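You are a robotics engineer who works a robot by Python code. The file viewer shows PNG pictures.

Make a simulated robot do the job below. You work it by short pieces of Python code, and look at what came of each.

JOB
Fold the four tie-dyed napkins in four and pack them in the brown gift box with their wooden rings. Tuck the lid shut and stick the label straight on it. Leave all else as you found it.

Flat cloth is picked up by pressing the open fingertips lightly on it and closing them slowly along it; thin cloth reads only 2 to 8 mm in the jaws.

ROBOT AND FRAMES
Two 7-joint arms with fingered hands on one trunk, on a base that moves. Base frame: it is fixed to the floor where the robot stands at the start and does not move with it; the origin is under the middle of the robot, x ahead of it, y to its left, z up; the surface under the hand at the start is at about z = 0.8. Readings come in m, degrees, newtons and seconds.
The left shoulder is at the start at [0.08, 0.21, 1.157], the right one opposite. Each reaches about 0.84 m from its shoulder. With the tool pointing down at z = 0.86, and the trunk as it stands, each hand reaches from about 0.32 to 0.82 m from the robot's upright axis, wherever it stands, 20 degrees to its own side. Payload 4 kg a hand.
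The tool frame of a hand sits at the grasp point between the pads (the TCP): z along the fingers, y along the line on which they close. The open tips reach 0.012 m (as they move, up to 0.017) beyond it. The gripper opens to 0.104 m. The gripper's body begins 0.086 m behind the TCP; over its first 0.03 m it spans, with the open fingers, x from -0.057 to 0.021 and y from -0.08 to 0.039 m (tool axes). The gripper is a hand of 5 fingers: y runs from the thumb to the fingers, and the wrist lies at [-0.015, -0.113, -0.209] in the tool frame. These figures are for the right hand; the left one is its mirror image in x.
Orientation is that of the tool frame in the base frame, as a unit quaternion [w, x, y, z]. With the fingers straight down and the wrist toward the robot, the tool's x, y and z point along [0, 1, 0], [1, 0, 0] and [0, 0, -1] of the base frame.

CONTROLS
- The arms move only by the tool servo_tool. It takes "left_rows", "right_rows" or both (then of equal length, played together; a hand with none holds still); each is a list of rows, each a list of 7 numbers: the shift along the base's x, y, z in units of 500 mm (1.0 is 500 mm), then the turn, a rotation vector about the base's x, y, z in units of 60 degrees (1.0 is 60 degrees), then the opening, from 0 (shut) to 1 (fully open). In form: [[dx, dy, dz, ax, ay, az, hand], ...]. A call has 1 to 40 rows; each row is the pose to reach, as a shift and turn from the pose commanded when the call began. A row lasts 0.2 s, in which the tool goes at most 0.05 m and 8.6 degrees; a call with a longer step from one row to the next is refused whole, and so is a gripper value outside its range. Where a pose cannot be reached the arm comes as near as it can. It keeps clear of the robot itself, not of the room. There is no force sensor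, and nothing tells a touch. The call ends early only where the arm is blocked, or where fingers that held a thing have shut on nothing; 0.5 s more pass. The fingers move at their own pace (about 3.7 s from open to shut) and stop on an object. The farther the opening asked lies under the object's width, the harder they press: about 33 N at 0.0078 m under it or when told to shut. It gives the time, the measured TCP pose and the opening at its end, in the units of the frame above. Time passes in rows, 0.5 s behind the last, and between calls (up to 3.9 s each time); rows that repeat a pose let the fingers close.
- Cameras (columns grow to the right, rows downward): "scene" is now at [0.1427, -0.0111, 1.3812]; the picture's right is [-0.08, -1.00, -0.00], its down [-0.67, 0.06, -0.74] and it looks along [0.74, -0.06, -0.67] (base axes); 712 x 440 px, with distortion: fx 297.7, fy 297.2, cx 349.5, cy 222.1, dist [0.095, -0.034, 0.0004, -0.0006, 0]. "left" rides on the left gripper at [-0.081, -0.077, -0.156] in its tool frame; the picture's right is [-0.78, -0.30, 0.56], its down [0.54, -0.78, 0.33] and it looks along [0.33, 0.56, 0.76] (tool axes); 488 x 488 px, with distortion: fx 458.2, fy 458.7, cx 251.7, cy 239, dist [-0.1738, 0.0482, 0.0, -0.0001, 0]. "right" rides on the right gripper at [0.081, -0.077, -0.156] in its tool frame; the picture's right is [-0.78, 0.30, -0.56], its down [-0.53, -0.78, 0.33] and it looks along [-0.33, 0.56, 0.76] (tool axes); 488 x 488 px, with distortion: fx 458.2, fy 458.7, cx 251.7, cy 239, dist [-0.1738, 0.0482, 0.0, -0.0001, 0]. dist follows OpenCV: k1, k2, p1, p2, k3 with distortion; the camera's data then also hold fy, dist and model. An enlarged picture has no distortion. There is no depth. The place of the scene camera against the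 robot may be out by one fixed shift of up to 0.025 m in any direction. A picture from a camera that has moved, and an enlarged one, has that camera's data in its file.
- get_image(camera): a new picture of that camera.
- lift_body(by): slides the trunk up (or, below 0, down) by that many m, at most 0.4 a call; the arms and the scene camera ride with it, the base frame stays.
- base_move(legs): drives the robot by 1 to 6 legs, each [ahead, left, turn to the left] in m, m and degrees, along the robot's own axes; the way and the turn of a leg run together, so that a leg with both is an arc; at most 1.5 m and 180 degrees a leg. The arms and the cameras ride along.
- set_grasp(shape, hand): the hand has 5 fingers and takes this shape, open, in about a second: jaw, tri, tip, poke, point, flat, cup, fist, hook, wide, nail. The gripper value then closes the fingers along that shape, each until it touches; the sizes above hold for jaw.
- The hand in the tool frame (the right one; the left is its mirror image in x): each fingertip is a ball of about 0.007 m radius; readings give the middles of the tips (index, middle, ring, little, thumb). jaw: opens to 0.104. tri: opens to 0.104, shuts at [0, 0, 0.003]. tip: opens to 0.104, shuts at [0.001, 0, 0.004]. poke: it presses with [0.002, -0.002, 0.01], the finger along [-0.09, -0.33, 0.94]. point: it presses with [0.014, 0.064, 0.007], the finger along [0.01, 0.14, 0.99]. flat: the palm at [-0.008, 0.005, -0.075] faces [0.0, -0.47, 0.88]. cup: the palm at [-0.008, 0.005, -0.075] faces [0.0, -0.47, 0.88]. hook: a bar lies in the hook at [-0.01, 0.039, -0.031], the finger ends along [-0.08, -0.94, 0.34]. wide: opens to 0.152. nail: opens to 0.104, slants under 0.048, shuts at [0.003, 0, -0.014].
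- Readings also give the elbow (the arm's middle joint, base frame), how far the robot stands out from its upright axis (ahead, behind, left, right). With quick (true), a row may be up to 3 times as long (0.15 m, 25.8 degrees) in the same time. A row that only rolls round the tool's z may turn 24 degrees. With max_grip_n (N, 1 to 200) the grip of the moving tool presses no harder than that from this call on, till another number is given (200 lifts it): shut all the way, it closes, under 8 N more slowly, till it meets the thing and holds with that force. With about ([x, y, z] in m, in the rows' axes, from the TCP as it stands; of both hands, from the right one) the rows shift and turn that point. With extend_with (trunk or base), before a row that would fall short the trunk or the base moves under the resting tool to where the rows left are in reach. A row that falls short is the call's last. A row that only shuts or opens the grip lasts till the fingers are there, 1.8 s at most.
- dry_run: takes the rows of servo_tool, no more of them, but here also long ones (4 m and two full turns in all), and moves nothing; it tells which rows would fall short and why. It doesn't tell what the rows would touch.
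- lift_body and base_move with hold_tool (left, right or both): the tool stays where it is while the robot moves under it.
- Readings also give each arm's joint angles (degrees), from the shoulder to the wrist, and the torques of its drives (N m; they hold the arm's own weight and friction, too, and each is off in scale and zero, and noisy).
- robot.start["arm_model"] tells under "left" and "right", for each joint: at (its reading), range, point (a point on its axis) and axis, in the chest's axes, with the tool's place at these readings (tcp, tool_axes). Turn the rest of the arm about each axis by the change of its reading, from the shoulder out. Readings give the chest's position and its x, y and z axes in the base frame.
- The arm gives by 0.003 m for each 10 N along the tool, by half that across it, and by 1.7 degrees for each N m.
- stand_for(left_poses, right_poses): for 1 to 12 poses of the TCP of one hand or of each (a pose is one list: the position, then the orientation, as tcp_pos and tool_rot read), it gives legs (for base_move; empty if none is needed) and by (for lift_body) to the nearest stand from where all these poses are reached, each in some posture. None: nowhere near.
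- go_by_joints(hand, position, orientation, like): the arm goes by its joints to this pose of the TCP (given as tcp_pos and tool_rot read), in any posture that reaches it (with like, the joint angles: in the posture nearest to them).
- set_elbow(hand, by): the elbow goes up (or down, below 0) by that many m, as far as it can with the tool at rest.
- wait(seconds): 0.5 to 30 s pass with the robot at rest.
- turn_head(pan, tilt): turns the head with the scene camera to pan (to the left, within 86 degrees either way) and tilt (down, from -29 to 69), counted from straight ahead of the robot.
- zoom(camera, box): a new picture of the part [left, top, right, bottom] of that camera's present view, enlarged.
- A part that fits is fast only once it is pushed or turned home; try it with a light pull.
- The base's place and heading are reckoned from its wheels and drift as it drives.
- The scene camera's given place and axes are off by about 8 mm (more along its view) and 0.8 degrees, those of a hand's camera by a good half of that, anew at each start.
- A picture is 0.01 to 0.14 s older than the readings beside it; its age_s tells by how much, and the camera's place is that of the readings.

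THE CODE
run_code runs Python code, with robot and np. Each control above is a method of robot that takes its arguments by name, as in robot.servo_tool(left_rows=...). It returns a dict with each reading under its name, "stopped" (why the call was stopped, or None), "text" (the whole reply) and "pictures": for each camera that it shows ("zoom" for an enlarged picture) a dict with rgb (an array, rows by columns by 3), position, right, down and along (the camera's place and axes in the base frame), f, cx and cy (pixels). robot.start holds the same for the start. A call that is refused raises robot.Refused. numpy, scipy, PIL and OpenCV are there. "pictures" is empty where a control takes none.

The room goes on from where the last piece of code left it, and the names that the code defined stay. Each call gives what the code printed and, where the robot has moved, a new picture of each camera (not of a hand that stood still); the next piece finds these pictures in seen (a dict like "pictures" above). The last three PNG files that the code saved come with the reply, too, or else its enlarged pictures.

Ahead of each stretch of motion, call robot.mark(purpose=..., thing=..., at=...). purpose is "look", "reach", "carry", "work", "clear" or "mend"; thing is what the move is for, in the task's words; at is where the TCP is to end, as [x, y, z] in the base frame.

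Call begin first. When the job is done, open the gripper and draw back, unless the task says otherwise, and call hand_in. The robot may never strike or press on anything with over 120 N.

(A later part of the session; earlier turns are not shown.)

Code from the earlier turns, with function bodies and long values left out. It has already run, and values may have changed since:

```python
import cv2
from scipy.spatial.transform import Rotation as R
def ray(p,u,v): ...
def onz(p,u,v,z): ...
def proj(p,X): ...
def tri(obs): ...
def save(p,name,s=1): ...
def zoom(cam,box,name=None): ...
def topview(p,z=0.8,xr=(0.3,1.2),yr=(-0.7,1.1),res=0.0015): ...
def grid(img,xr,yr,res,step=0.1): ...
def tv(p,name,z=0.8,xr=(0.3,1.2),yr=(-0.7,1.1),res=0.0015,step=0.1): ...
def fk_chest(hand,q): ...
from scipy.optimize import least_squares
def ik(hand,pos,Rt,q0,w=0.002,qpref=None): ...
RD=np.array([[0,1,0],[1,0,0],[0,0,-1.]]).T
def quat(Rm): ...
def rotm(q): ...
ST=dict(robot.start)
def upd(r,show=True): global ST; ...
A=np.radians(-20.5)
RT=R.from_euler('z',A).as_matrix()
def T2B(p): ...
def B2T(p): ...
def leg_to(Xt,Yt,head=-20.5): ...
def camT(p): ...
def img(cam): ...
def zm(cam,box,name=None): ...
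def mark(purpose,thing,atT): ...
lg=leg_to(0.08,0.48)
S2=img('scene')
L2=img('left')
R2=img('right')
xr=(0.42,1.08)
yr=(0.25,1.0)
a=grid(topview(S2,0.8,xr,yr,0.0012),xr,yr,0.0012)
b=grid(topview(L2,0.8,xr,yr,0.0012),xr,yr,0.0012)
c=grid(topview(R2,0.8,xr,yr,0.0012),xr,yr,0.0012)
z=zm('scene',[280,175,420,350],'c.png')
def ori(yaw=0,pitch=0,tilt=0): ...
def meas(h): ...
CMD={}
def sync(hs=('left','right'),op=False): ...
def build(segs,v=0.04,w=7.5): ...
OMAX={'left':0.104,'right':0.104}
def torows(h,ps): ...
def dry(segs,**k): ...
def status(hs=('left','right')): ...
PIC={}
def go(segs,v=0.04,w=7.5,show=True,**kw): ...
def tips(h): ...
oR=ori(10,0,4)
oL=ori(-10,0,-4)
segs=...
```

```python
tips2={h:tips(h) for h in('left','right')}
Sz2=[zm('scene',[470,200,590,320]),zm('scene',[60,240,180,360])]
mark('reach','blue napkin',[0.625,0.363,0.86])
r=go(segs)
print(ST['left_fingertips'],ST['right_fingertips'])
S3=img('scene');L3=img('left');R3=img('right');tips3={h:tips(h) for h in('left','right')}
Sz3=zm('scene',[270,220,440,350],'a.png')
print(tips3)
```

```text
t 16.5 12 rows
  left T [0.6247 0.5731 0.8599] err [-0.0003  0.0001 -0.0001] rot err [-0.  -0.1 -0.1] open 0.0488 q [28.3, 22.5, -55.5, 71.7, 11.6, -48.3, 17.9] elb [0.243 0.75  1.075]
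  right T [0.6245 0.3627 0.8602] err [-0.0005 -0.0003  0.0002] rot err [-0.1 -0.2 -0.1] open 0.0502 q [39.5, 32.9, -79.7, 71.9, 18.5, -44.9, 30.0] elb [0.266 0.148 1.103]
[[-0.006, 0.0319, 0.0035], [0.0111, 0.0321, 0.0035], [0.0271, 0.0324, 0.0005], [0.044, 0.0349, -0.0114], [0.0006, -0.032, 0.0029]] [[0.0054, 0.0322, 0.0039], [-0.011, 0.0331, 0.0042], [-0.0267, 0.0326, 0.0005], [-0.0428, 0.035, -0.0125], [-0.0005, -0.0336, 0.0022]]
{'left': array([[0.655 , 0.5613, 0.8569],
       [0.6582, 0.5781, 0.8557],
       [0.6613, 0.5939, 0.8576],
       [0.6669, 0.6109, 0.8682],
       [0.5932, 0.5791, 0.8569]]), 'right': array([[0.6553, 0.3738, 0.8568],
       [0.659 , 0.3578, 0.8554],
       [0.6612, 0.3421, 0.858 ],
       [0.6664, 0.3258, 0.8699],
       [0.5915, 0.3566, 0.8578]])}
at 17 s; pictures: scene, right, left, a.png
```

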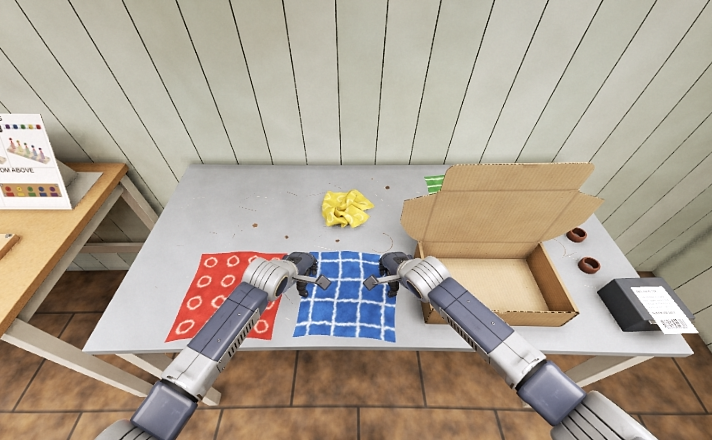

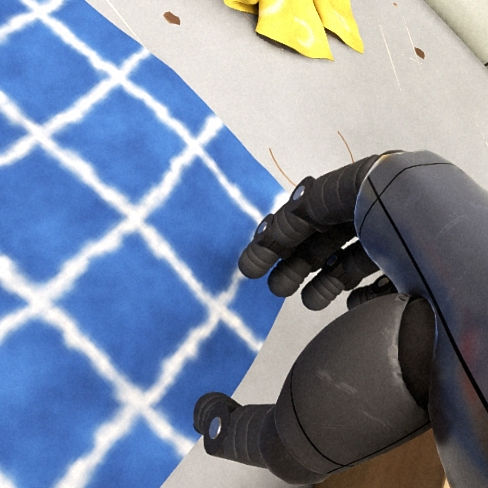

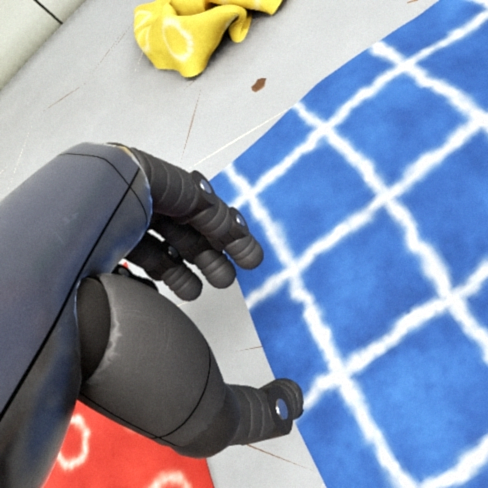

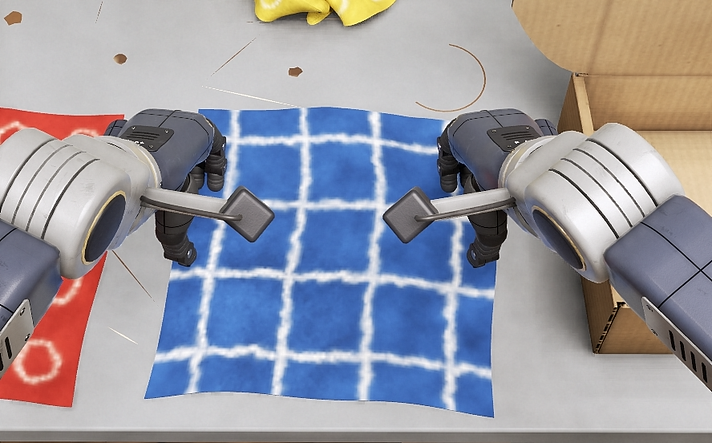

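```python
def overlay(p,pts,rad=0.007,col=(255,0,0),s=2):
    im=cv2.resize(p['rgb'],None,fx=s,fy=s,interpolation=cv2.INTER_CUBIC)
    for X in np.atleast_2d(pts):
        uv=(proj(p,X)[0]+0.5)*s-0.5; d=np.linalg.norm(X-p['position'])
        cv2.circle(im,tuple(int(round(a*16)) for a in uv),int(16*s*p['f']*rad/d),col,1,cv2.LINE_AA,4)
    return im
Rz3=zm('right',[170,220,370,470]);Lz3=zm('left',[140,210,340,460])
save(np.hstack([overlay(Lz3,tips3['left'],s=1.4),overlay(Rz3,tips3['right'],s=1.4)]),'a.png')
Sz3b=zm('scene',[290,250,410,325])
save(overlay(Sz3b,np.vstack([tips3['left'],tips3['right']]),s=1.5),'b.png')
save(np.vstack([overlay(Sz2[0],tips2['right'],s=1.3),overlay(Sz2[1],tips2['left'],s=1.3)]),'c.png')
print(Lz3['rgb'].shape,Sz3b['rgb'].shape,Sz2[0]['rgb'].shape)
for n,p,t in(('L',Lz3,tips3['left']),('R',Rz3,tips3['right'])): print(n,proj(p,t)*1.4)
```

```text
(488, 488, 3) (443, 712, 3) (443, 712, 3)
L [[354.1959 124.0624]
 [279.6633 173.2075]
 [202.4485 212.2349]
 [ 86.216  230.9155]
 [442.8558 499.814 ]]
R [[307.2557 103.9951]
 [377.7929 147.8476]
 [454.1991 188.4768]
 [570.4541 204.2728]
 [213.5383 485.3121]]
at 17 s; pictures: a.png, b.png, c.png
```

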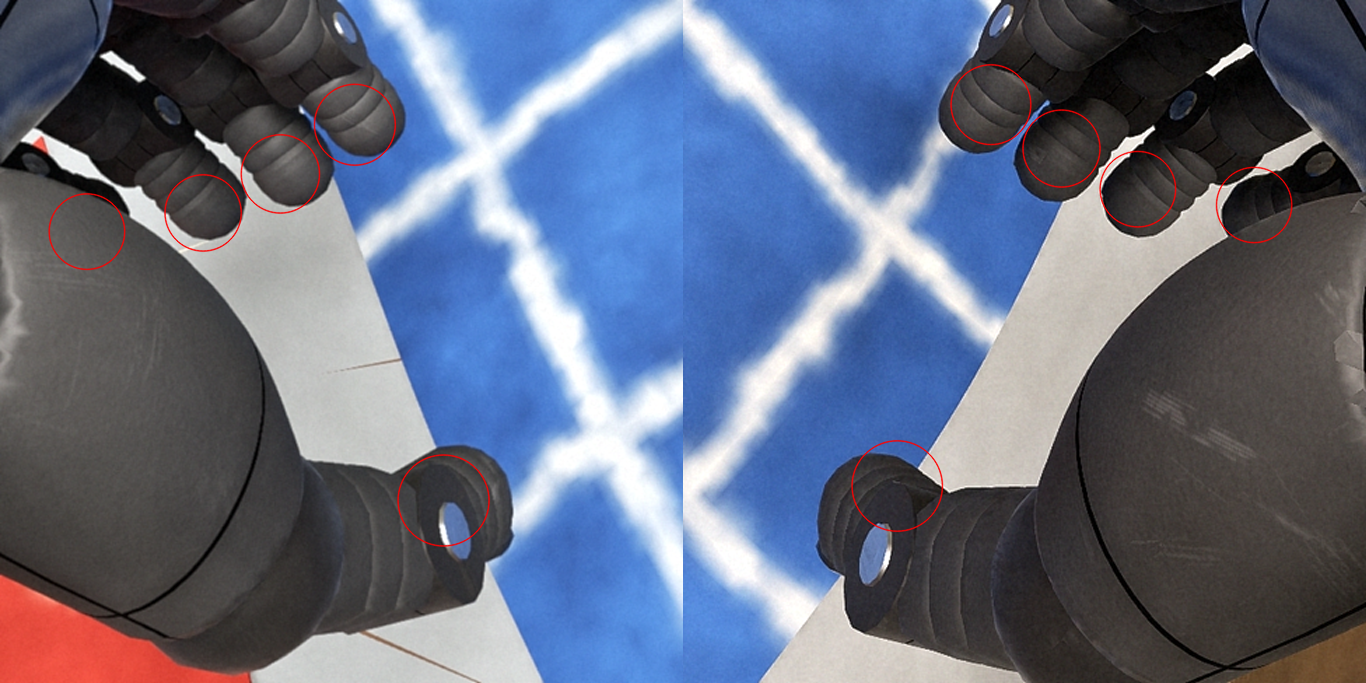

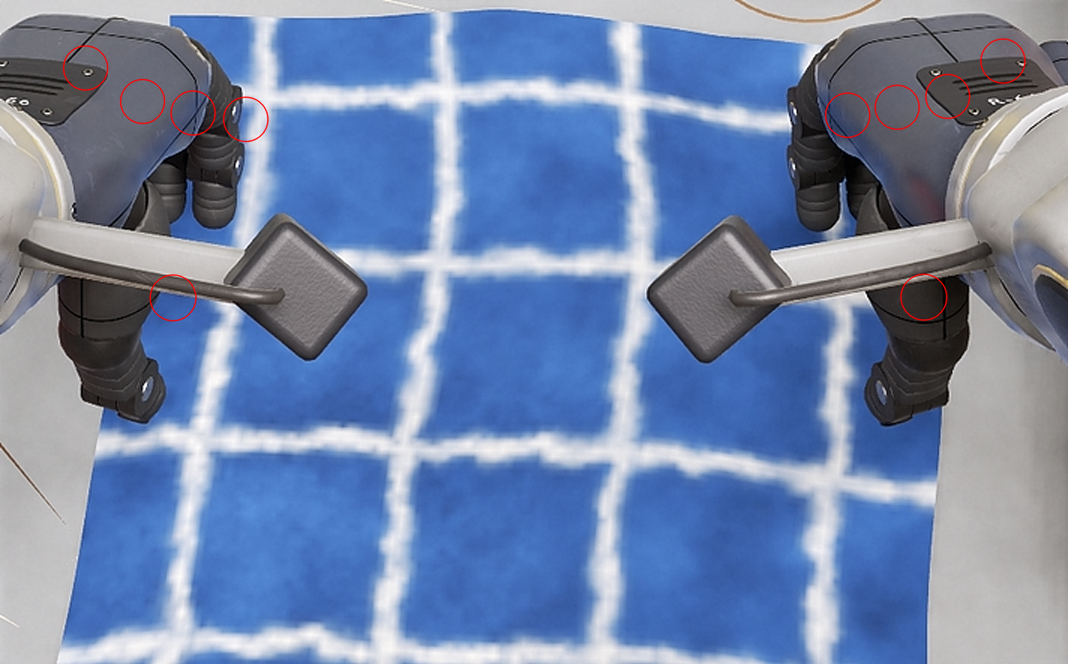

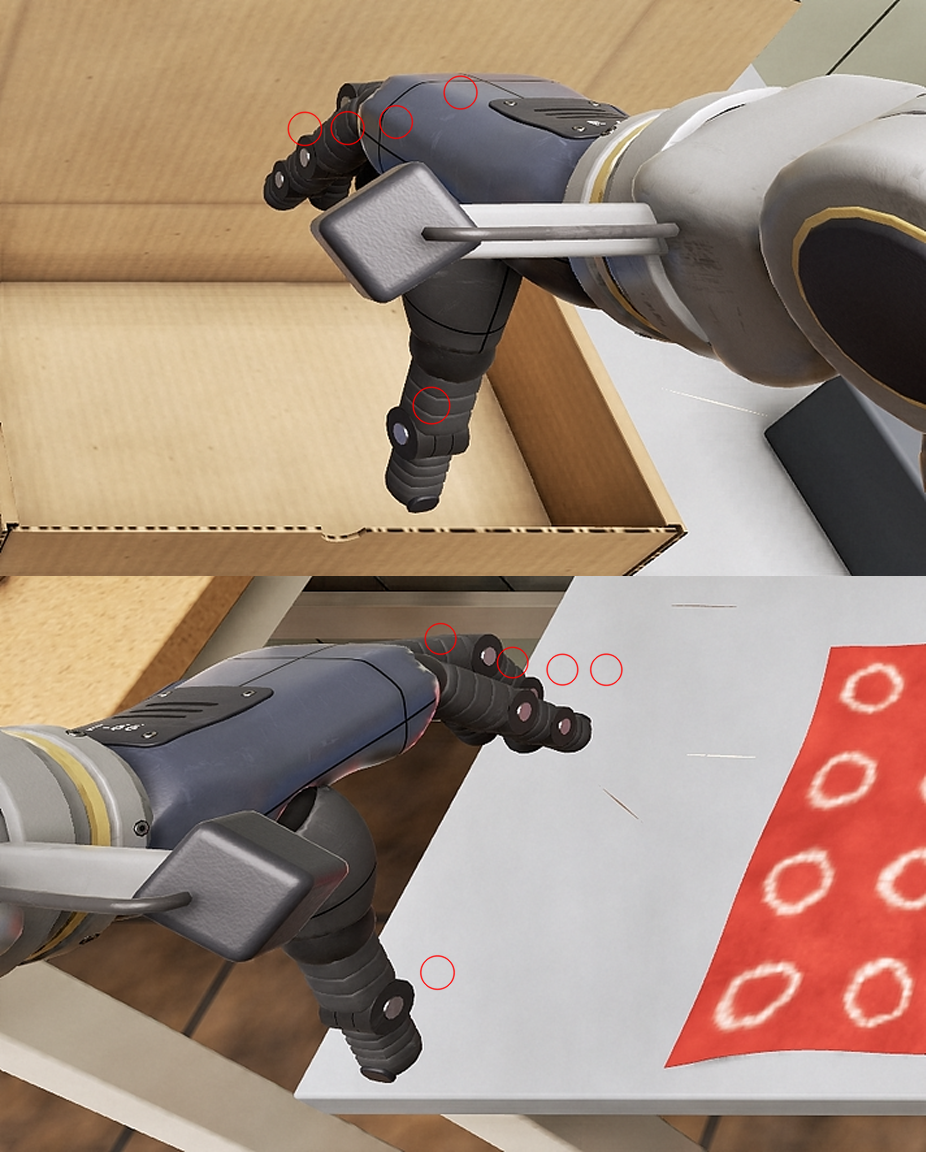

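```python
CAL={'scene':np.zeros(6),'left':np.zeros(6),'right':np.zeros(6)}
def cal(p,cam,c=None):
    c=CAL[cam] if c is None else c
    M=np.stack([p['right'],p['down'],p['along']],1); q=dict(p)
    q['position']=p['position']+M@c[:3]; M2=M@R.from_rotvec(c[3:]).as_matrix()
    q['right'],q['down'],q['along']=M2.T; q['raw']=p; return q
def sc(u,v,s): return ((u+0.5)/s-0.5,(v+0.5)/s-0.5)
known=[('left',Lz3,sc(359,113,1.4),tips3['left'][0],4),('left',Lz3,sc(287,163,1.4),tips3['left'][1],4),('left',Lz3,sc(205,198,1.4),tips3['left'][2],4),('left',Lz3,sc(463,493,1.4),tips3['left'][4],10),
('right',Rz3,sc(294,114,1.4),tips3['right'][0],4),('right',Rz3,sc(372,161,1.4),tips3['right'][1],4),('right',Rz3,sc(459,196,1.4),tips3['right'][2],4),('right',Rz3,sc(185,503,1.4),tips3['right'][4],10),
('scene',Sz3b,sc(214,205,1.5),tips3['left'][0],3),('scene',Sz3b,sc(167,202,1.5),tips3['left'][1],3),('scene',Sz3b,sc(818,208,1.5),tips3['right'][0],3),('scene',Sz3b,sc(864,198,1.5),tips3['right'][1],3),
('scene',Sz2[0],sc(282,193,1.3),tips2['right'][0],4),('scene',Sz2[0],sc(412,487,1.3),tips2['right'][4],6),('scene',Sz2[1],sc(574,156,1.3),tips2['left'][0],4),('scene',Sz2[1],sc(393,479,1.3),tips2['left'][4],6)]
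feats={'A':(0,[('left',L2,313,83),('scene',z,114,129),('scene',Sz3,13,17)]),
'B':(0,[('left',L2,398,54),('scene',z,194,159),('scene',Sz3,120,59)]),
'C':(0,[('left',L3,259,85),('right',R3,172,18),('scene',z,323,168),('scene',Sz3,295,71)]),
'D':(0,[('right',R3,420,53),('scene',z,451,33)]),
'bBR':(1,[('right',R2,76,141),('scene',z,464,205)]),
'rBR':(1,[('left',L2,433,78),('scene',z,197,200)]),
'rBL':(1,[('left',L2,263,195),('scene',S2,202,254)]),
'rFL':(1,[('left',L2,335,383),('scene',S2,165.5,341.5)]),
'r1c2':(1,[('right',R3,118,76),('left',L3,326,130),('scene',Sz3b,*sc(446,95,1.5))]),
'r1c3':(1,[('right',R3,196,146),('left',L3,409,65),('scene',Sz3b,*sc(629,100,1.5))]),
'r2c2':(1,[('right',R3,41,133),('left',L3,384,198),('scene',Sz3b,*sc(439,265,1.5))]),
'r2c3':(1,[('right',R3,136,220),('left',L3,480,117),('scene',Sz3b,*sc(637,265,1.5))]),
'r3c1':(1,[('left',L3,340,373),('scene',Sz3b,*sc(203,438,1.5))]),
'r3c2':(1,[('left',L3,450,297),('scene',Sz3b,*sc(405,446,1.5))]),
'r3c3':(1,[('right',R3,39,298),('scene',Sz3b,*sc(620,455,1.5))]),
'r3c4':(1,[('right',R3,140,403),('scene',Sz3b,*sc(829,480,1.5))])}
names=list(feats)
def unpack(x): return {'scene':x[:6],'left':x[6:12],'right':x[12:18]},x[18],x[19],x[20:].reshape(-1,2)
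def res(x):
    c,zt,dz,P=unpack(x); out=[]
    for cam,p,uv,X,sg in known: out+=list((proj(cal(p,cam,c[cam]),X)[0]-uv)/sg)
    for n,xy in zip(names,P):
        k,obs=feats[n]
        for cam,p,u,v in obs: out+=list((proj(cal(p,cam,c[cam]),[xy[0],xy[1],zt+k*dz])[0]-[u,v])/(1.0 if k==0 else 2.0))
    out+=list(c['scene']/np.array([.015,.015,.02,.012,.012,.012]))
    for h in('left','right'): out+=list(c[h]/np.array([.003,.003,.005,.006,.006,.006]))
    out+=[(zt-0.8)/0.02,(dz-0.002)/0.001]
    return np.array(out)
x0=np.r_[np.zeros(18),0.8,0.002,np.concatenate([onz(feats[n][1][0][1],*feats[n][1][0][2:],0.8)[:2] for n in names])]
so=least_squares(res,x0,x_scale=0.01); c,zt,dz,P=unpack(so.x)
cov=np.linalg.inv(so.jac.T@so.jac); print(c,zt,dz,np.sqrt(np.diag(cov))[:20]); print(np.sqrt(np.mean(so.fun**2)),np.abs(so.fun).max())
print(dict(zip(names,P)))
CAL.update(c); ZT=zt
xr=(0.44,0.86);yr=(0.25,0.70)
save(np.hstack([grid(topview(cal(p,cm),ZT+0.002,xr,yr,0.001),xr,yr,0.001,0.05) for p,cm in((L3,'left'),(z,'scene'),(R3,'right'))]),'a.png')
```

```text
{'scene': array([ 0.0109, -0.0197,  0.0029,  0.0091, -0.0024, -0.0022]), 'left': array([-0.0012,  0.0007,  0.0012, -0.0033, -0.0022, -0.0088]), 'right': array([ 0.002 , -0.0023,  0.0079, -0.0097, -0.0047, -0.0033])} 0.8012486762807398 0.001676335948543835 [0.0041 0.0027 0.0017 0.0033 0.0047 0.0027 0.0009 0.0008 0.002  0.0032 0.0036 0.0037 0.0009 0.001  0.002  0.004  0.0038 0.0036 0.0029 0.0009]
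0.6214889298545321 1.7012851470014425
{'A': array([0.8755, 0.7815]), 'B': array([0.8239, 0.6693]), 'C': array([0.8078, 0.5031]), 'D': array([1.0587, 0.3195]), 'bBR': array([0.7494, 0.3301]), 'rBR': array([0.758, 0.657]), 'rBL': array([0.76  , 0.9149]), 'rFL': array([0.4985, 0.9204]), 'r1c2': array([0.7308, 0.492 ]), 'r1c3': array([0.7284, 0.4286]), 'r2c2': array([0.6659, 0.4938]), 'r2c3': array([0.665 , 0.4275]), 'r3c1': array([0.6041, 0.5662]), 'r3c2': array([0.6013, 0.5028]), 'r3c3': array([0.5993, 0.4361]), 'r3c4': array([0.5898, 0.371 ])}
at 17 s; pictures: a.png
```

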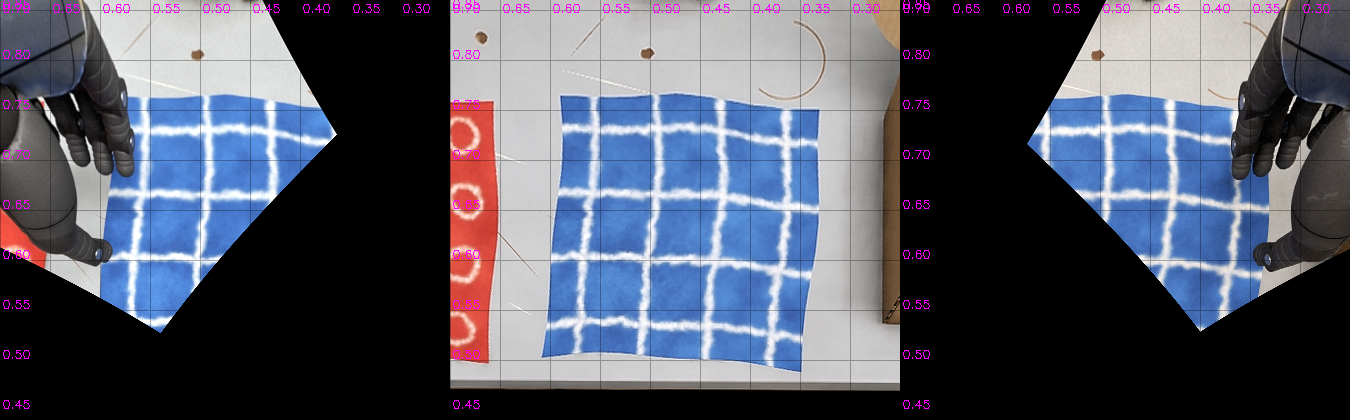

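```python
_img=img;_zm=zm
def img(cam): return cal(_img(cam),cam)
def zm(cam,box,name=None): return cal(_zm(cam,box,name),cam)
def tq(hs=('left','right')):
    for h in hs: print('  tq',h,ST[h+'_joint torques'])
oR=ori(7,0,2); oL=ori(-13,0,-2)
tq()
r=go([dict(left=([0.634,0.563,0.83],oL,0.04),right=([0.622,0.366,0.83],oR,0.04),n=2),
      dict(left=([0.634,0.563,0.818],oL,0.04),right=([0.622,0.366,0.818],oR,0.04),n=2)]); tq()
r=go([dict(left=([0.634,0.563,0.814],oL,0.04),right=([0.622,0.366,0.814],oR,0.04),n=2)]); tq()
print(tips('left'),tips('right'))
a=zm('left',[140,210,340,460]);b=zm('right',[170,220,370,470]); save(np.hstack([a['rgb'],b['rgb']]),'a.png')
```

```text
tq left [0.01, 9.14, 1.19, 8.89, -0.01, 0.92, 0.02]
  tq right [0.76, 8.59, 1.58, 5.67, -0.22, 0.77, -0.02]
t 17.8 4 rows
  left T [0.6341 0.5628 0.8169] err [ 0.0001 -0.0002 -0.0011] rot err [-0.1 -0.   0.2] open 0.0405 q [21.9, 25.4, -55.5, 60.1, 11.7, -39.8, 19.1] elb [0.263 0.745 1.081]
  right T [0.6211 0.3661 0.8179] err [-0.0009  0.0001 -0.0001] rot err [ 0.1 -0.2  0.2] open 0.0384 q [34.6, 29.6, -77.4, 64.5, 9.9, -40.4, 36.6] elb [0.263 0.168 1.093]
  tq left [0.57, 9.71, 1.01, 9.66, -0.06, 0.92, 0.03]
  tq right [0.85, 8.6, 1.29, 5.58, -0.33, 0.73, -0.04]
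t 18.6 2 rows
  left T [0.6342 0.5631 0.8138] err [ 0.0002  0.0001 -0.0002] rot err [-0.1 -0.   0.2] open 0.0405 q [21.7, 25.5, -55.5, 59.3, 11.8, -39.1, 19.1] elb [0.263 0.745 1.081]
  right T [0.6211 0.366  0.8147] err [-0.0009 -0.      0.0007] rot err [ 0.  -0.3  0.2] open 0.0391 q [34.2, 29.6, -77.3, 63.8, 9.7, -39.8, 36.7] elb [0.264 0.168 1.093]
  tq left [0.67, 9.58, 1.36, 8.2, 0.02, 1.05, -0.05]
  tq right [0.64, 8.72, 1.25, 5.72, -0.27, 0.7, -0.01]
[[0.6597 0.5511 0.8099]
 [0.6628 0.5681 0.8091]
 [0.6666 0.5826 0.8121]
 [0.6729 0.5979 0.8241]
 [0.6073 0.5685 0.8107]] [[0.647  0.3757 0.8112]
 [0.6487 0.3581 0.8104]
 [0.6525 0.3431 0.814 ]
 [0.6561 0.3263 0.8247]
 [0.5932 0.3626 0.811 ]]
at 19 s; pictures: scene, right, left, a.png
```

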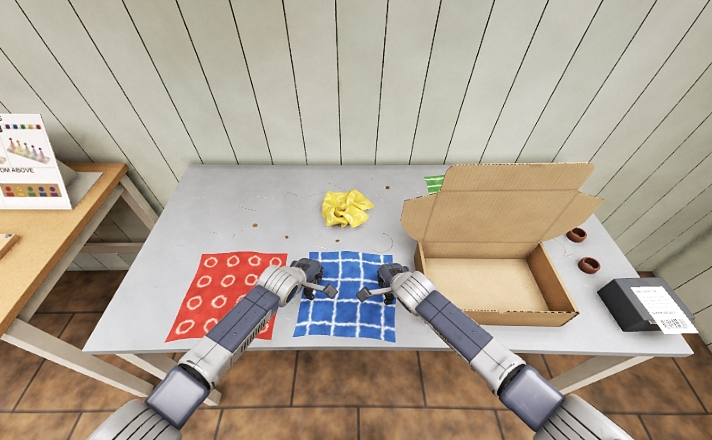

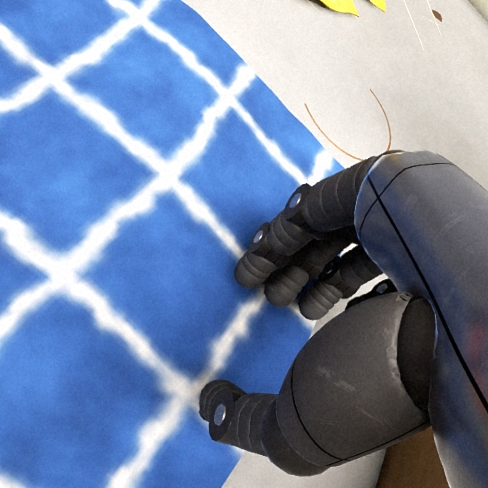

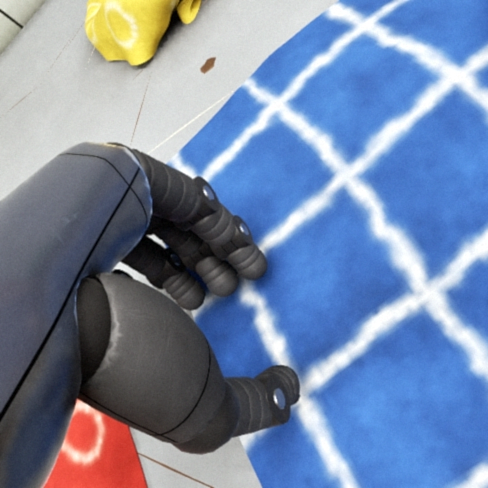

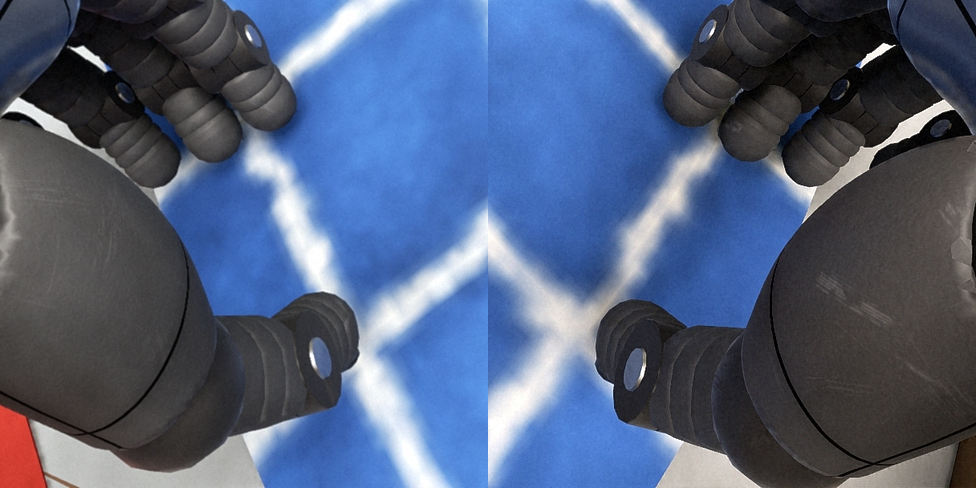

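```python
mark('work','blue napkin',[0.622,0.366,0.811])
r=go([dict(left=([0.634,0.563,0.811],oL,0.04),right=([0.622,0.366,0.811],oR,0.04),n=2)]); tq()
print(tips('left'),tips('right'))
a=zm('left',[140,210,340,460]);b=zm('right',[170,220,370,470]); save(np.hstack([a['rgb'],b['rgb']]),'a.png')
```

```text
t 19.2 2 rows
  left T [0.6343 0.5629 0.8117] err [ 0.0003 -0.0001  0.0007] rot err [-0.1 -0.2  0.2] open 0.0405 q [21.4, 25.5, -55.4, 58.7, 11.7, -38.5, 19.3] elb [0.264 0.745 1.081]
  right T [0.6211 0.3665 0.8126] err [-0.0009  0.0005  0.0016] rot err [ 0.1 -0.3  0.3] open 0.0393 q [33.8, 29.5, -77.1, 63.2, 9.6, -39.2, 36.8] elb [0.264 0.169 1.093]
  tq left [0.04, 8.81, 1.5, 7.32, -0.06, 0.78, 0.04]
  tq right [0.78, 8.59, 0.79, 4.22, -0.13, 0.52, -0.07]
[[0.6598 0.5509 0.8079]
 [0.663  0.5679 0.8071]
 [0.6668 0.5825 0.81  ]
 [0.6731 0.5978 0.8221]
 [0.6075 0.5684 0.8085]] [[0.647  0.3763 0.8092]
 [0.6487 0.3587 0.8083]
 [0.6525 0.3437 0.8119]
 [0.6562 0.3269 0.8226]
 [0.5932 0.3631 0.8088]]
at 19 s; pictures: scene, a.png
```

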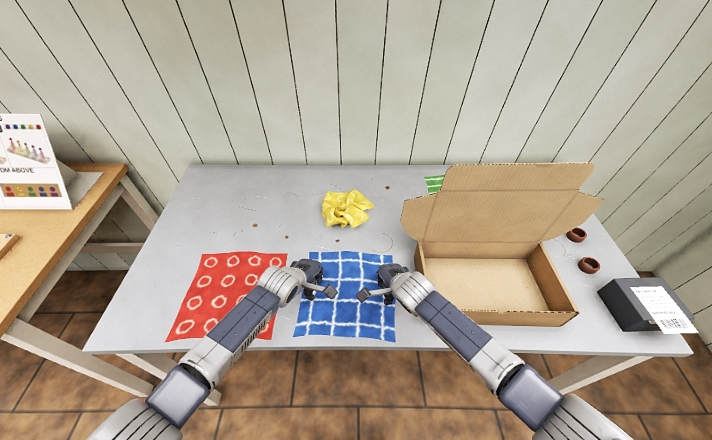

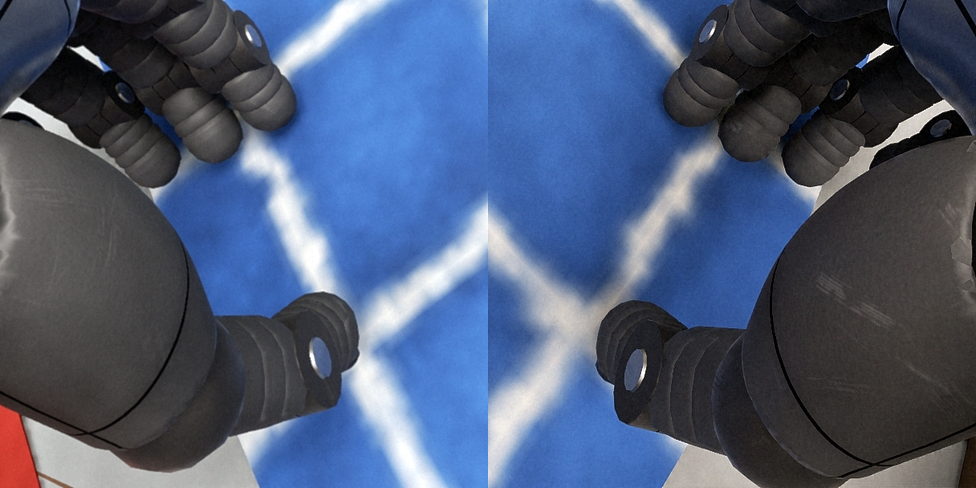

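```python
r=go([dict(left=([0.634,0.563,0.8105],oL,0.036),right=([0.622,0.366,0.8105],oR,0.036),n=1),
      dict(left=(None,None,0.0),right=(None,None,0.0),n=9),dict(left=(None,None,0.0),right=(None,None,0.0),n=2)]); tq()
print(tips('left'),tips('right'))
a=zm('left',[140,180,380,460]);b=zm('right',[130,190,370,470]); save(np.hstack([a['rgb'],b['rgb']]),'a.png')
zm('scene',[270,220,440,350],'b.png');
```

```text
t 28.4 12 rows
  left T [0.6342 0.5628 0.8116] err [ 0.0002 -0.0002  0.0011] rot err [-0.1 -0.   0.2] open 0.0 q [21.4, 25.6, -55.4, 58.7, 11.8, -38.5, 19.2] elb [0.264 0.745 1.081]
  right T [0.6213 0.3664 0.8124] err [-0.0007  0.0004  0.0019] rot err [ 0.1 -0.3  0.2] open 0.0 q [33.7, 29.6, -77.0, 63.1, 9.6, -39.2, 36.9] elb [0.264 0.169 1.093]
  tq left [0.85, 7.65, 1.29, 6.86, -0.08, 0.36, -0.03]
  tq right [0.51, 7.82, 0.61, 4.26, -0.13, 0.34, -0.03]
[[0.6353 0.5551 0.8074]
 [0.6367 0.5739 0.8083]
 [0.6405 0.5901 0.8105]
 [0.6461 0.6053 0.8218]
 [0.6382 0.5637 0.8104]] [[0.6234 0.3737 0.808 ]
 [0.624  0.3565 0.809 ]
 [0.6247 0.3401 0.8113]
 [0.6285 0.3234 0.8223]
 [0.6237 0.3653 0.8105]]
at 29 s; pictures: scene, right, left, a.png, b.png
```

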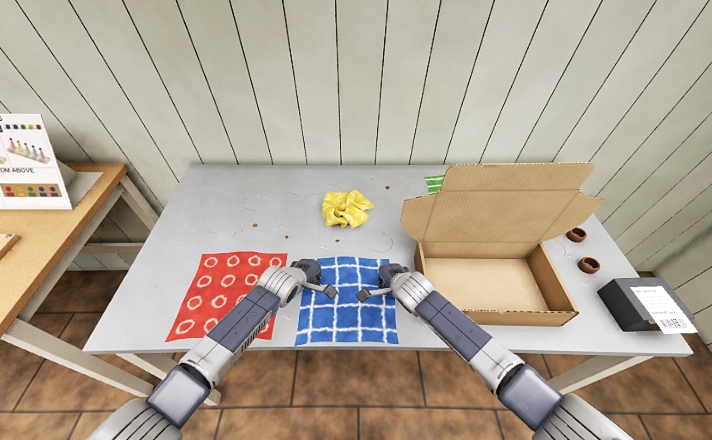

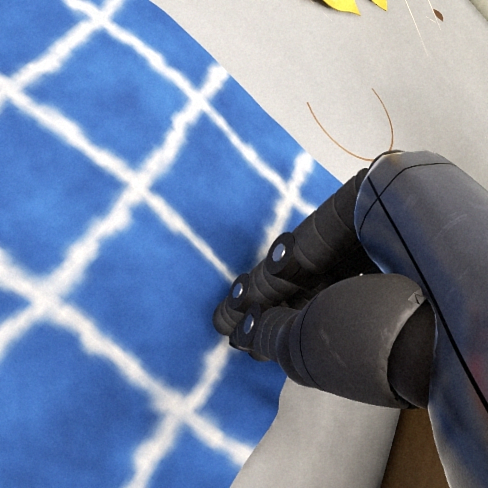

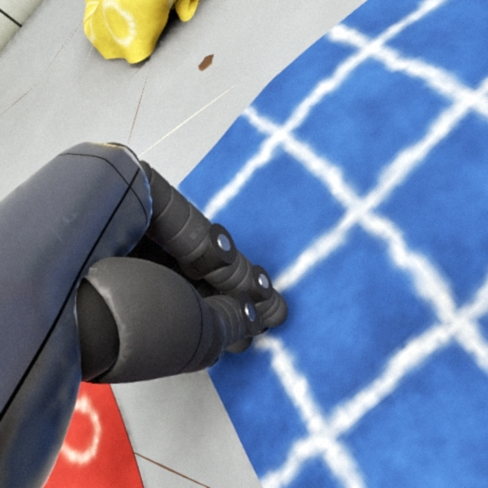

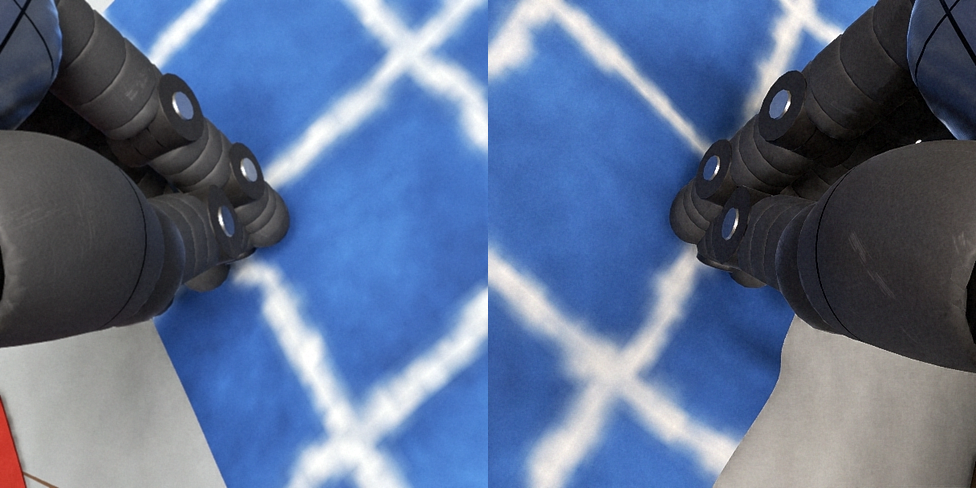

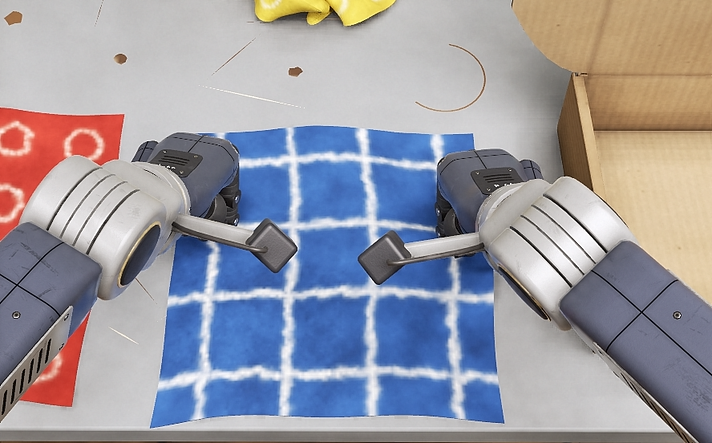

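```python
def tvz(name,xr=(0.42,0.86),yr=(0.25,0.70),res=0.0008,z=None,step=0.05,cam='scene',ret=False):
    z=ZT+0.002 if z is None else z
    p=img(cam); uv=proj(p,[[x,y,z] for x in xr for y in yr]); H,W=p['rgb'].shape[:2]
    b=[max(0,uv[:,0].min()),max(0,uv[:,1].min()),min(W,uv[:,0].max()),min(H,uv[:,1].max())]
    q=zm(cam,[int(b[0]),int(b[1]),int(np.ceil(b[2])),int(np.ceil(b[3]))])
    g=grid(topview(q,z,xr,yr,res),xr,yr,res,step)
    if name: save(g,name)
    return (q,g) if ret else q
mark('mend','blue napkin',[0.598,0.366,0.811])
oR=ori(7,-1.6,0); oL=ori(-13,-1.6,0)
r=go([dict(left=([0.634,0.563,0.822],None,0.0),right=([0.622,0.366,0.822],None,0.0),n=1),
      dict(left=([0.611,0.560,0.822],oL,0.055),right=([0.599,0.366,0.822],oR,0.055),n=9)])
q=tvz('a.png')
print(tips('left'),tips('right'))
```

```text
t 31.5 10 rows
  left T [0.6107 0.5601 0.8216] err [-0.0003  0.0001 -0.0004] rot err [-0.1 -0.2 -0.3] open 0.0538 q [26.7, 19.6, -58.2, 67.1, 4.2, -40.8, 20.4] elb [0.232 0.741 1.071]
  right T [0.5977 0.3665 0.8225] err [-0.0013  0.0005  0.0005] rot err [0.1 0.2 0.2] open 0.0532 q [40.9, 24.6, -80.7, 70.9, 2.3, -43.0, 37.2] elb [0.235 0.171 1.082]
[[0.6436 0.5455 0.8186]
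 [0.6474 0.5632 0.819 ]
 [0.6517 0.5794 0.8222]
 [0.6558 0.5942 0.8351]
 [0.5767 0.5684 0.817 ]] [[0.6305 0.3767 0.8187]
 [0.633  0.3596 0.8196]
 [0.6361 0.3429 0.8235]
 [0.6395 0.3283 0.835 ]
 [0.5632 0.3623 0.8198]]
at 31 s; pictures: scene, right, left, a.png
```

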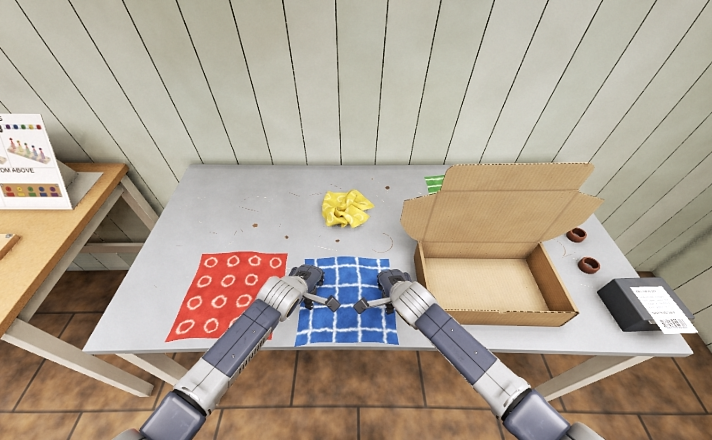

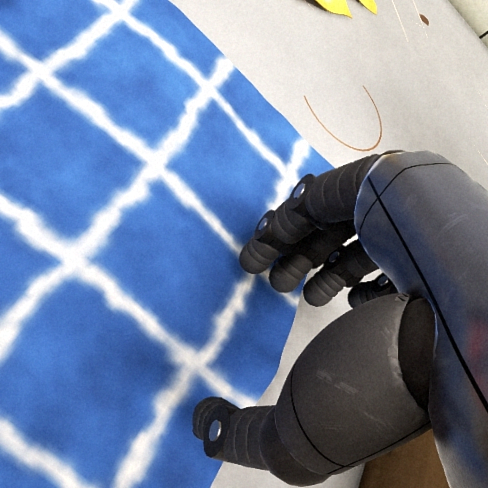

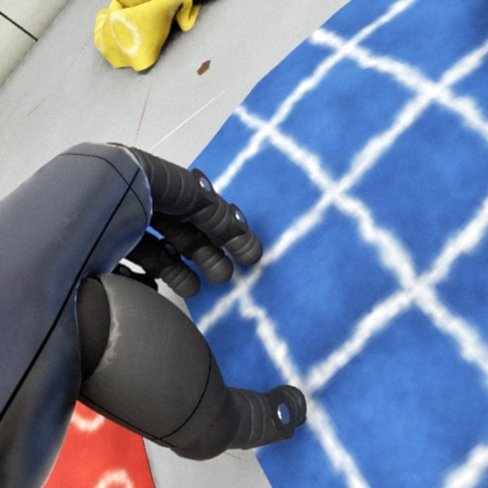

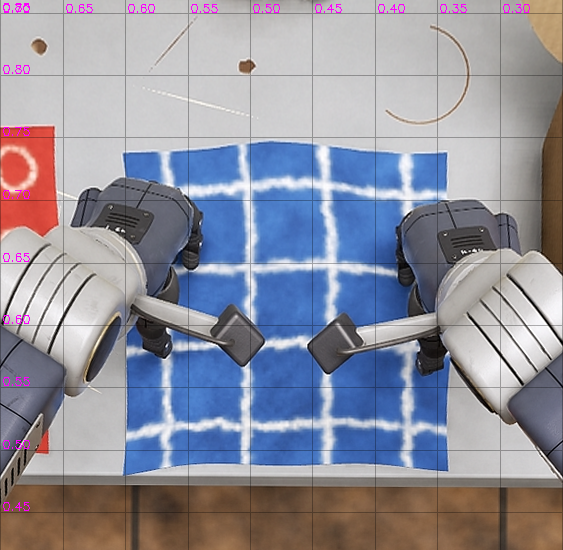

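```python
oR=ori(10,-2.0,0); oL=ori(-10,-1.6,0)
mark('work','blue napkin',[0.611,0.378,0.81])
r=go([dict(left=([0.611,0.569,0.818],oL,0.055),right=([0.612,0.377,0.818],oR,0.055),n=1),
      dict(left=([0.611,0.569,0.8095],oL,0.055),right=([0.612,0.377,0.8095],oR,0.055),n=3),
      dict(left=(None,None,0.035),right=(None,None,0.035),n=4)]); tq()
q=tvz('a.png')
print(tips('left'),tips('right'))
```

```text
t 35.3 8 rows
  left T [0.6122 0.5688 0.8117] err [ 0.0012 -0.0002  0.0022] rot err [-0.3 -0.2 -0.2] open 0.035 q [25.9, 19.2, -56.7, 65.1, 1.4, -39.6, 24.0] elb [0.231 0.74  1.07 ]
  right T [0.6121 0.3781 0.8125] err [0.0001 0.0011 0.003 ] rot err [ 0.1 -0.2  0.2] open 0.0329 q [34.8, 27.5, -78.9, 65.2, 4.6, -38.5, 37.4] elb [0.255 0.172 1.089]
  tq left [0.93, 3.92, 0.49, 6.04, -0.1, 0.12, -0.05]
  tq right [0.77, 6.6, 0.03, 3.76, 0.03, -0.09, -0.12]
[[0.6354 0.5586 0.8081]
 [0.6378 0.5753 0.8086]
 [0.6421 0.5924 0.8121]
 [0.6463 0.6058 0.8234]
 [0.59   0.5728 0.8089]] [[0.6351 0.3881 0.8096]
 [0.6389 0.3725 0.8098]
 [0.6421 0.3553 0.8134]
 [0.6453 0.3418 0.8256]
 [0.5918 0.3749 0.8098]]
at 35 s; pictures: scene, right, left, a.png
```

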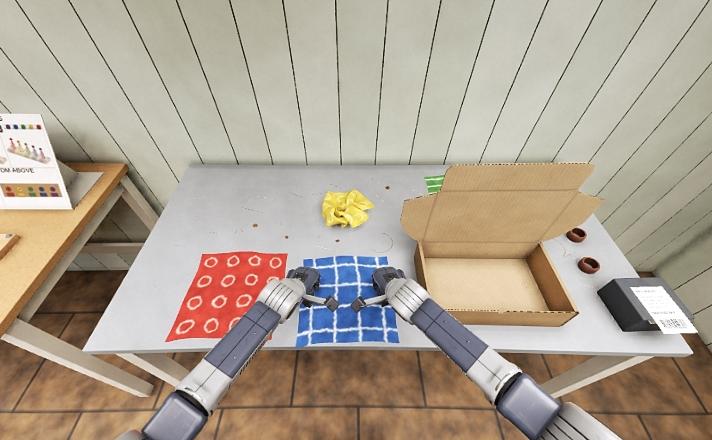

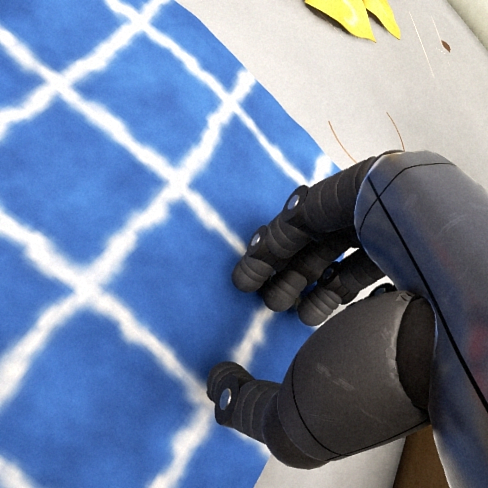

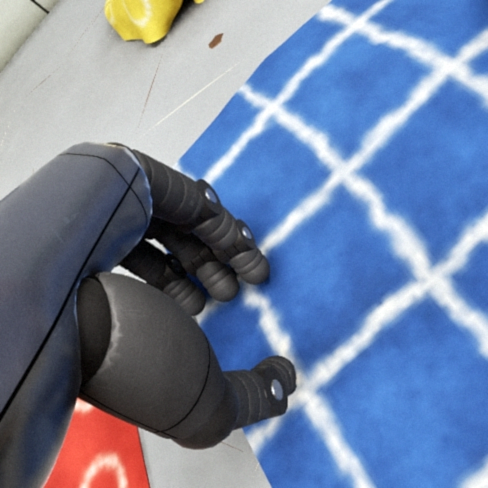

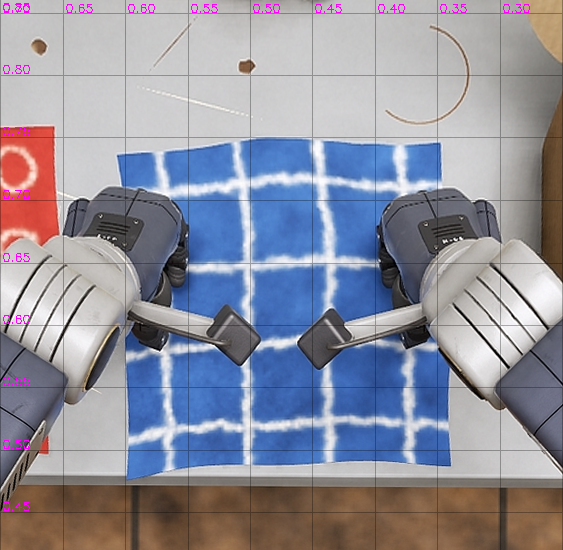

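```python
a=zm('left',[170,220,370,420]);b=zm('right',[150,230,350,430]); save(np.hstack([a['rgb'],b['rgb']]),'a.png')
zm('scene',[305,180,390,236],'b.png');
zm('scene',[160,245,300,350],'c.png');
```

```text
at 36 s; pictures: a.png, b.png, c.png
```

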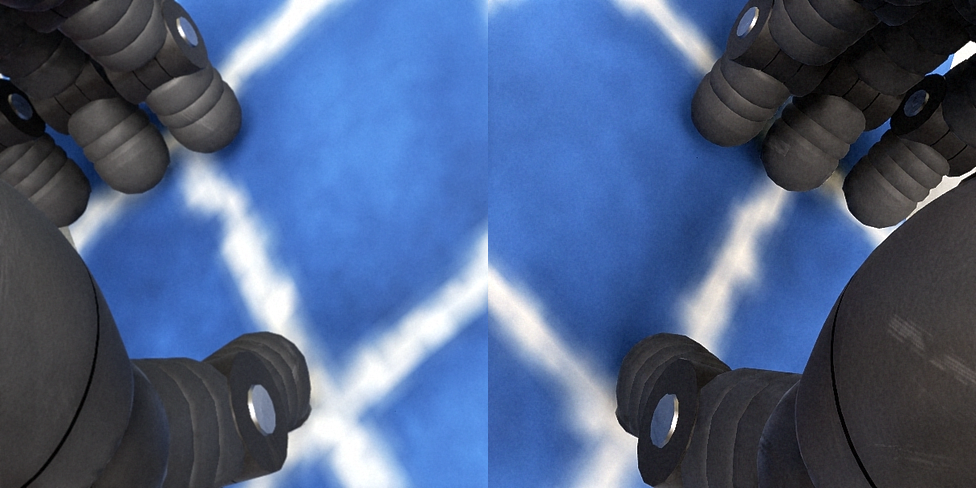

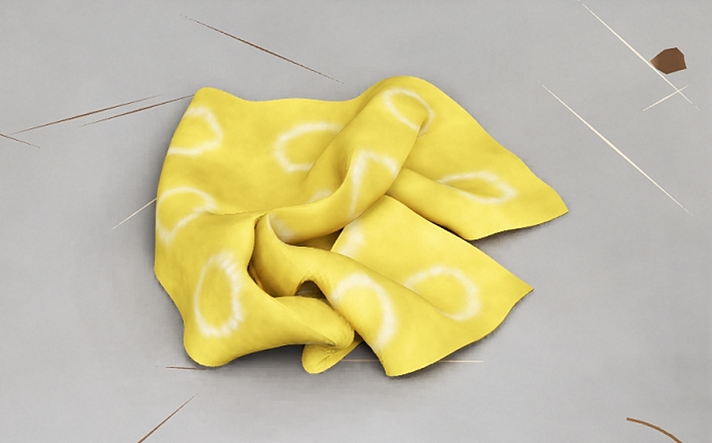

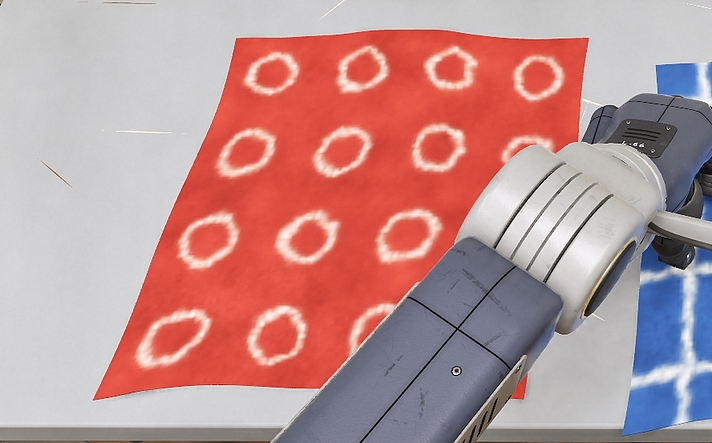

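```python
La=img('left');Ra=img('right')
def tvp(p,xr,yr,res=0.0004,pts=None,z=None,step=0.02):
    z=ZT+0.002 if z is None else z
    g=grid(topview(p,z,xr,yr,res),xr,yr,res,step)
    if pts is not None:
        for X in pts: cv2.circle(g,(int((yr[1]-X[1])/res),int((xr[1]-X[0])/res)),int(0.007/res),(255,0,0),1,cv2.LINE_AA)
    return g
xr=(0.54,0.76)
save(np.hstack([tvp(La,xr,(0.46,0.64),pts=tips('left')),tvp(Ra,xr,(0.31,0.49),pts=tips('right'))]),'a.png')
print(ST['left_fingertips'],ST['right_fingertips'])
for i in range(3):
    r=robot.get_image(camera='left'); print([k for k in r.keys()])
    break
```

```text
[[-0.0059, 0.0245, 0.0044], [0.0109, 0.024, 0.0038], [0.0285, 0.0253, 0.0003], [0.0424, 0.0274, -0.011], [0.0, -0.0226, 0.0021]] [[0.0058, 0.0242, 0.0038], [-0.0103, 0.0252, 0.0036], [-0.0278, 0.0255, 0.0], [-0.0416, 0.0267, -0.0122], [0.0004, -0.0207, 0.0019]]
['stopped', 'text', 'taken', 'pictures']
at 36 s; pictures: a.png
```

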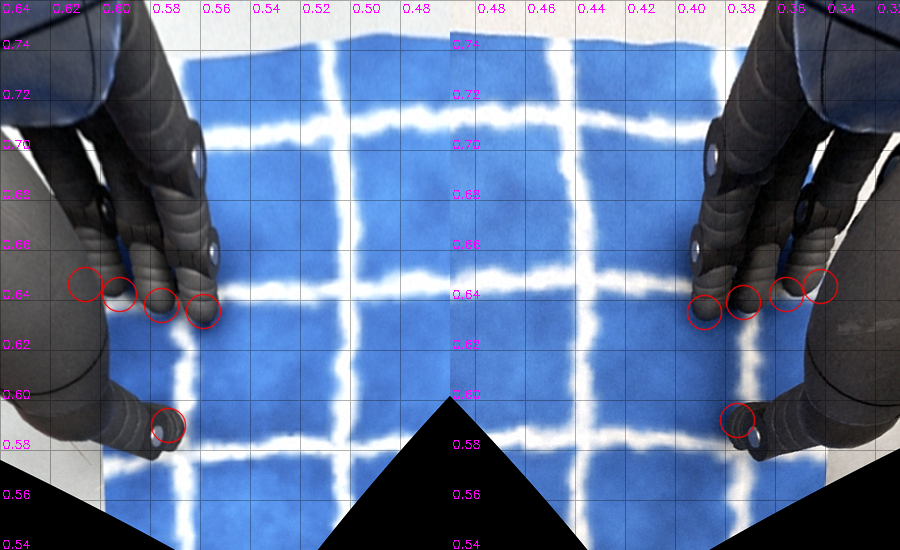

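```python
r=go([dict(left=(None,None,0.016),right=(None,None,0.016),n=6)]); tq()
La=img('left');Ra=img('right')
save(np.hstack([tvp(La,xr,(0.46,0.64),pts=tips('left')),tvp(Ra,xr,(0.31,0.49),pts=tips('right'))]),'a.png')
a=zm('left',[170,220,370,420]);b=zm('right',[150,230,350,430]); save(np.hstack([a['rgb'],b['rgb']]),'b.png')
q=tvz('c.png')
print(ST['left_fingertips'],ST['right_fingertips'])
```

```text
STOPPED stopped in row 4 (left hand): the held thing left the tool; the commanded pose is now the measured one
time_s: 38.4
left_tcp_pos: [0.7723, 0.3183, 0.8122]
left_tool_rot: [0.014, 0.869, 0.495, 0.006]
left_opening: 0.0239
left_shape: jaw
left_fingertips: [[-0.0072, 0.0184, 0.004], [0.0106, 0.0181, 0.0042], [0.0279, 0.0179, 0.0007], [0.0435, 0.0202, -0.0123], [-0.0006, -0.021, 0.0034]]
left_joint angles: [25.9, 19.1, -56.7, 65.3, 1.4, -39.8, 23.9]
left_joint torques: [0.41, 6.45, 0.66, 7.35, -0.03, 0.48, -0.03]
left_elbow: [0.475, 0.612, 1.07]
right_tcp_pos: [0.7065, 0.1401, 0.8138]
right_tool_rot: [0.013, 0.768, 0.641, 0.012]
right_opening: 0.0226
right_shape: jaw
right_fingertips: [[0.0059, 0.01
  left T [0.6119 0.5686 0.8122] err [ 0.0009 -0.0004  0.0027] rot err [-0.2 -0.1 -0.2] open 0.0239 q [25.9, 19.1, -56.7, 65.3, 1.4, -39.8, 23.9] elb [0.231 0.74  1.07 ]
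  right T [0.6127 0.3786 0.8138] err [0.0007 0.0016 0.0043] rot err [ 0.1 -0.   0.2] open 0.0226 q [34.6, 27.6, -78.8, 65.4, 4.8, -38.9, 37.3] elb [0.256 0.173 1.089]
  tq left [0.41, 6.45, 0.66, 7.35, -0.03, 0.48, -0.03]
  tq right [0.72, 7.18, 0.45, 4.44, -0.2, 0.34, -0.04]
[[-0.0072, 0.0184, 0.004], [0.0106, 0.0181, 0.0042], [0.0279, 0.0179, 0.0007], [0.0435, 0.0202, -0.0123], [-0.0006, -0.021, 0.0034]] [[0.0059, 0.0178, 0.0041], [-0.0108, 0.0179, 0.0041], [-0.0282, 0.019, 0.0004], [-0.0428, 0.0211, -0.0118], [0.0001, -0.0213, 0.0023]]
at 38 s; pictures: scene, right, left, a.png, b.png, c.png
```

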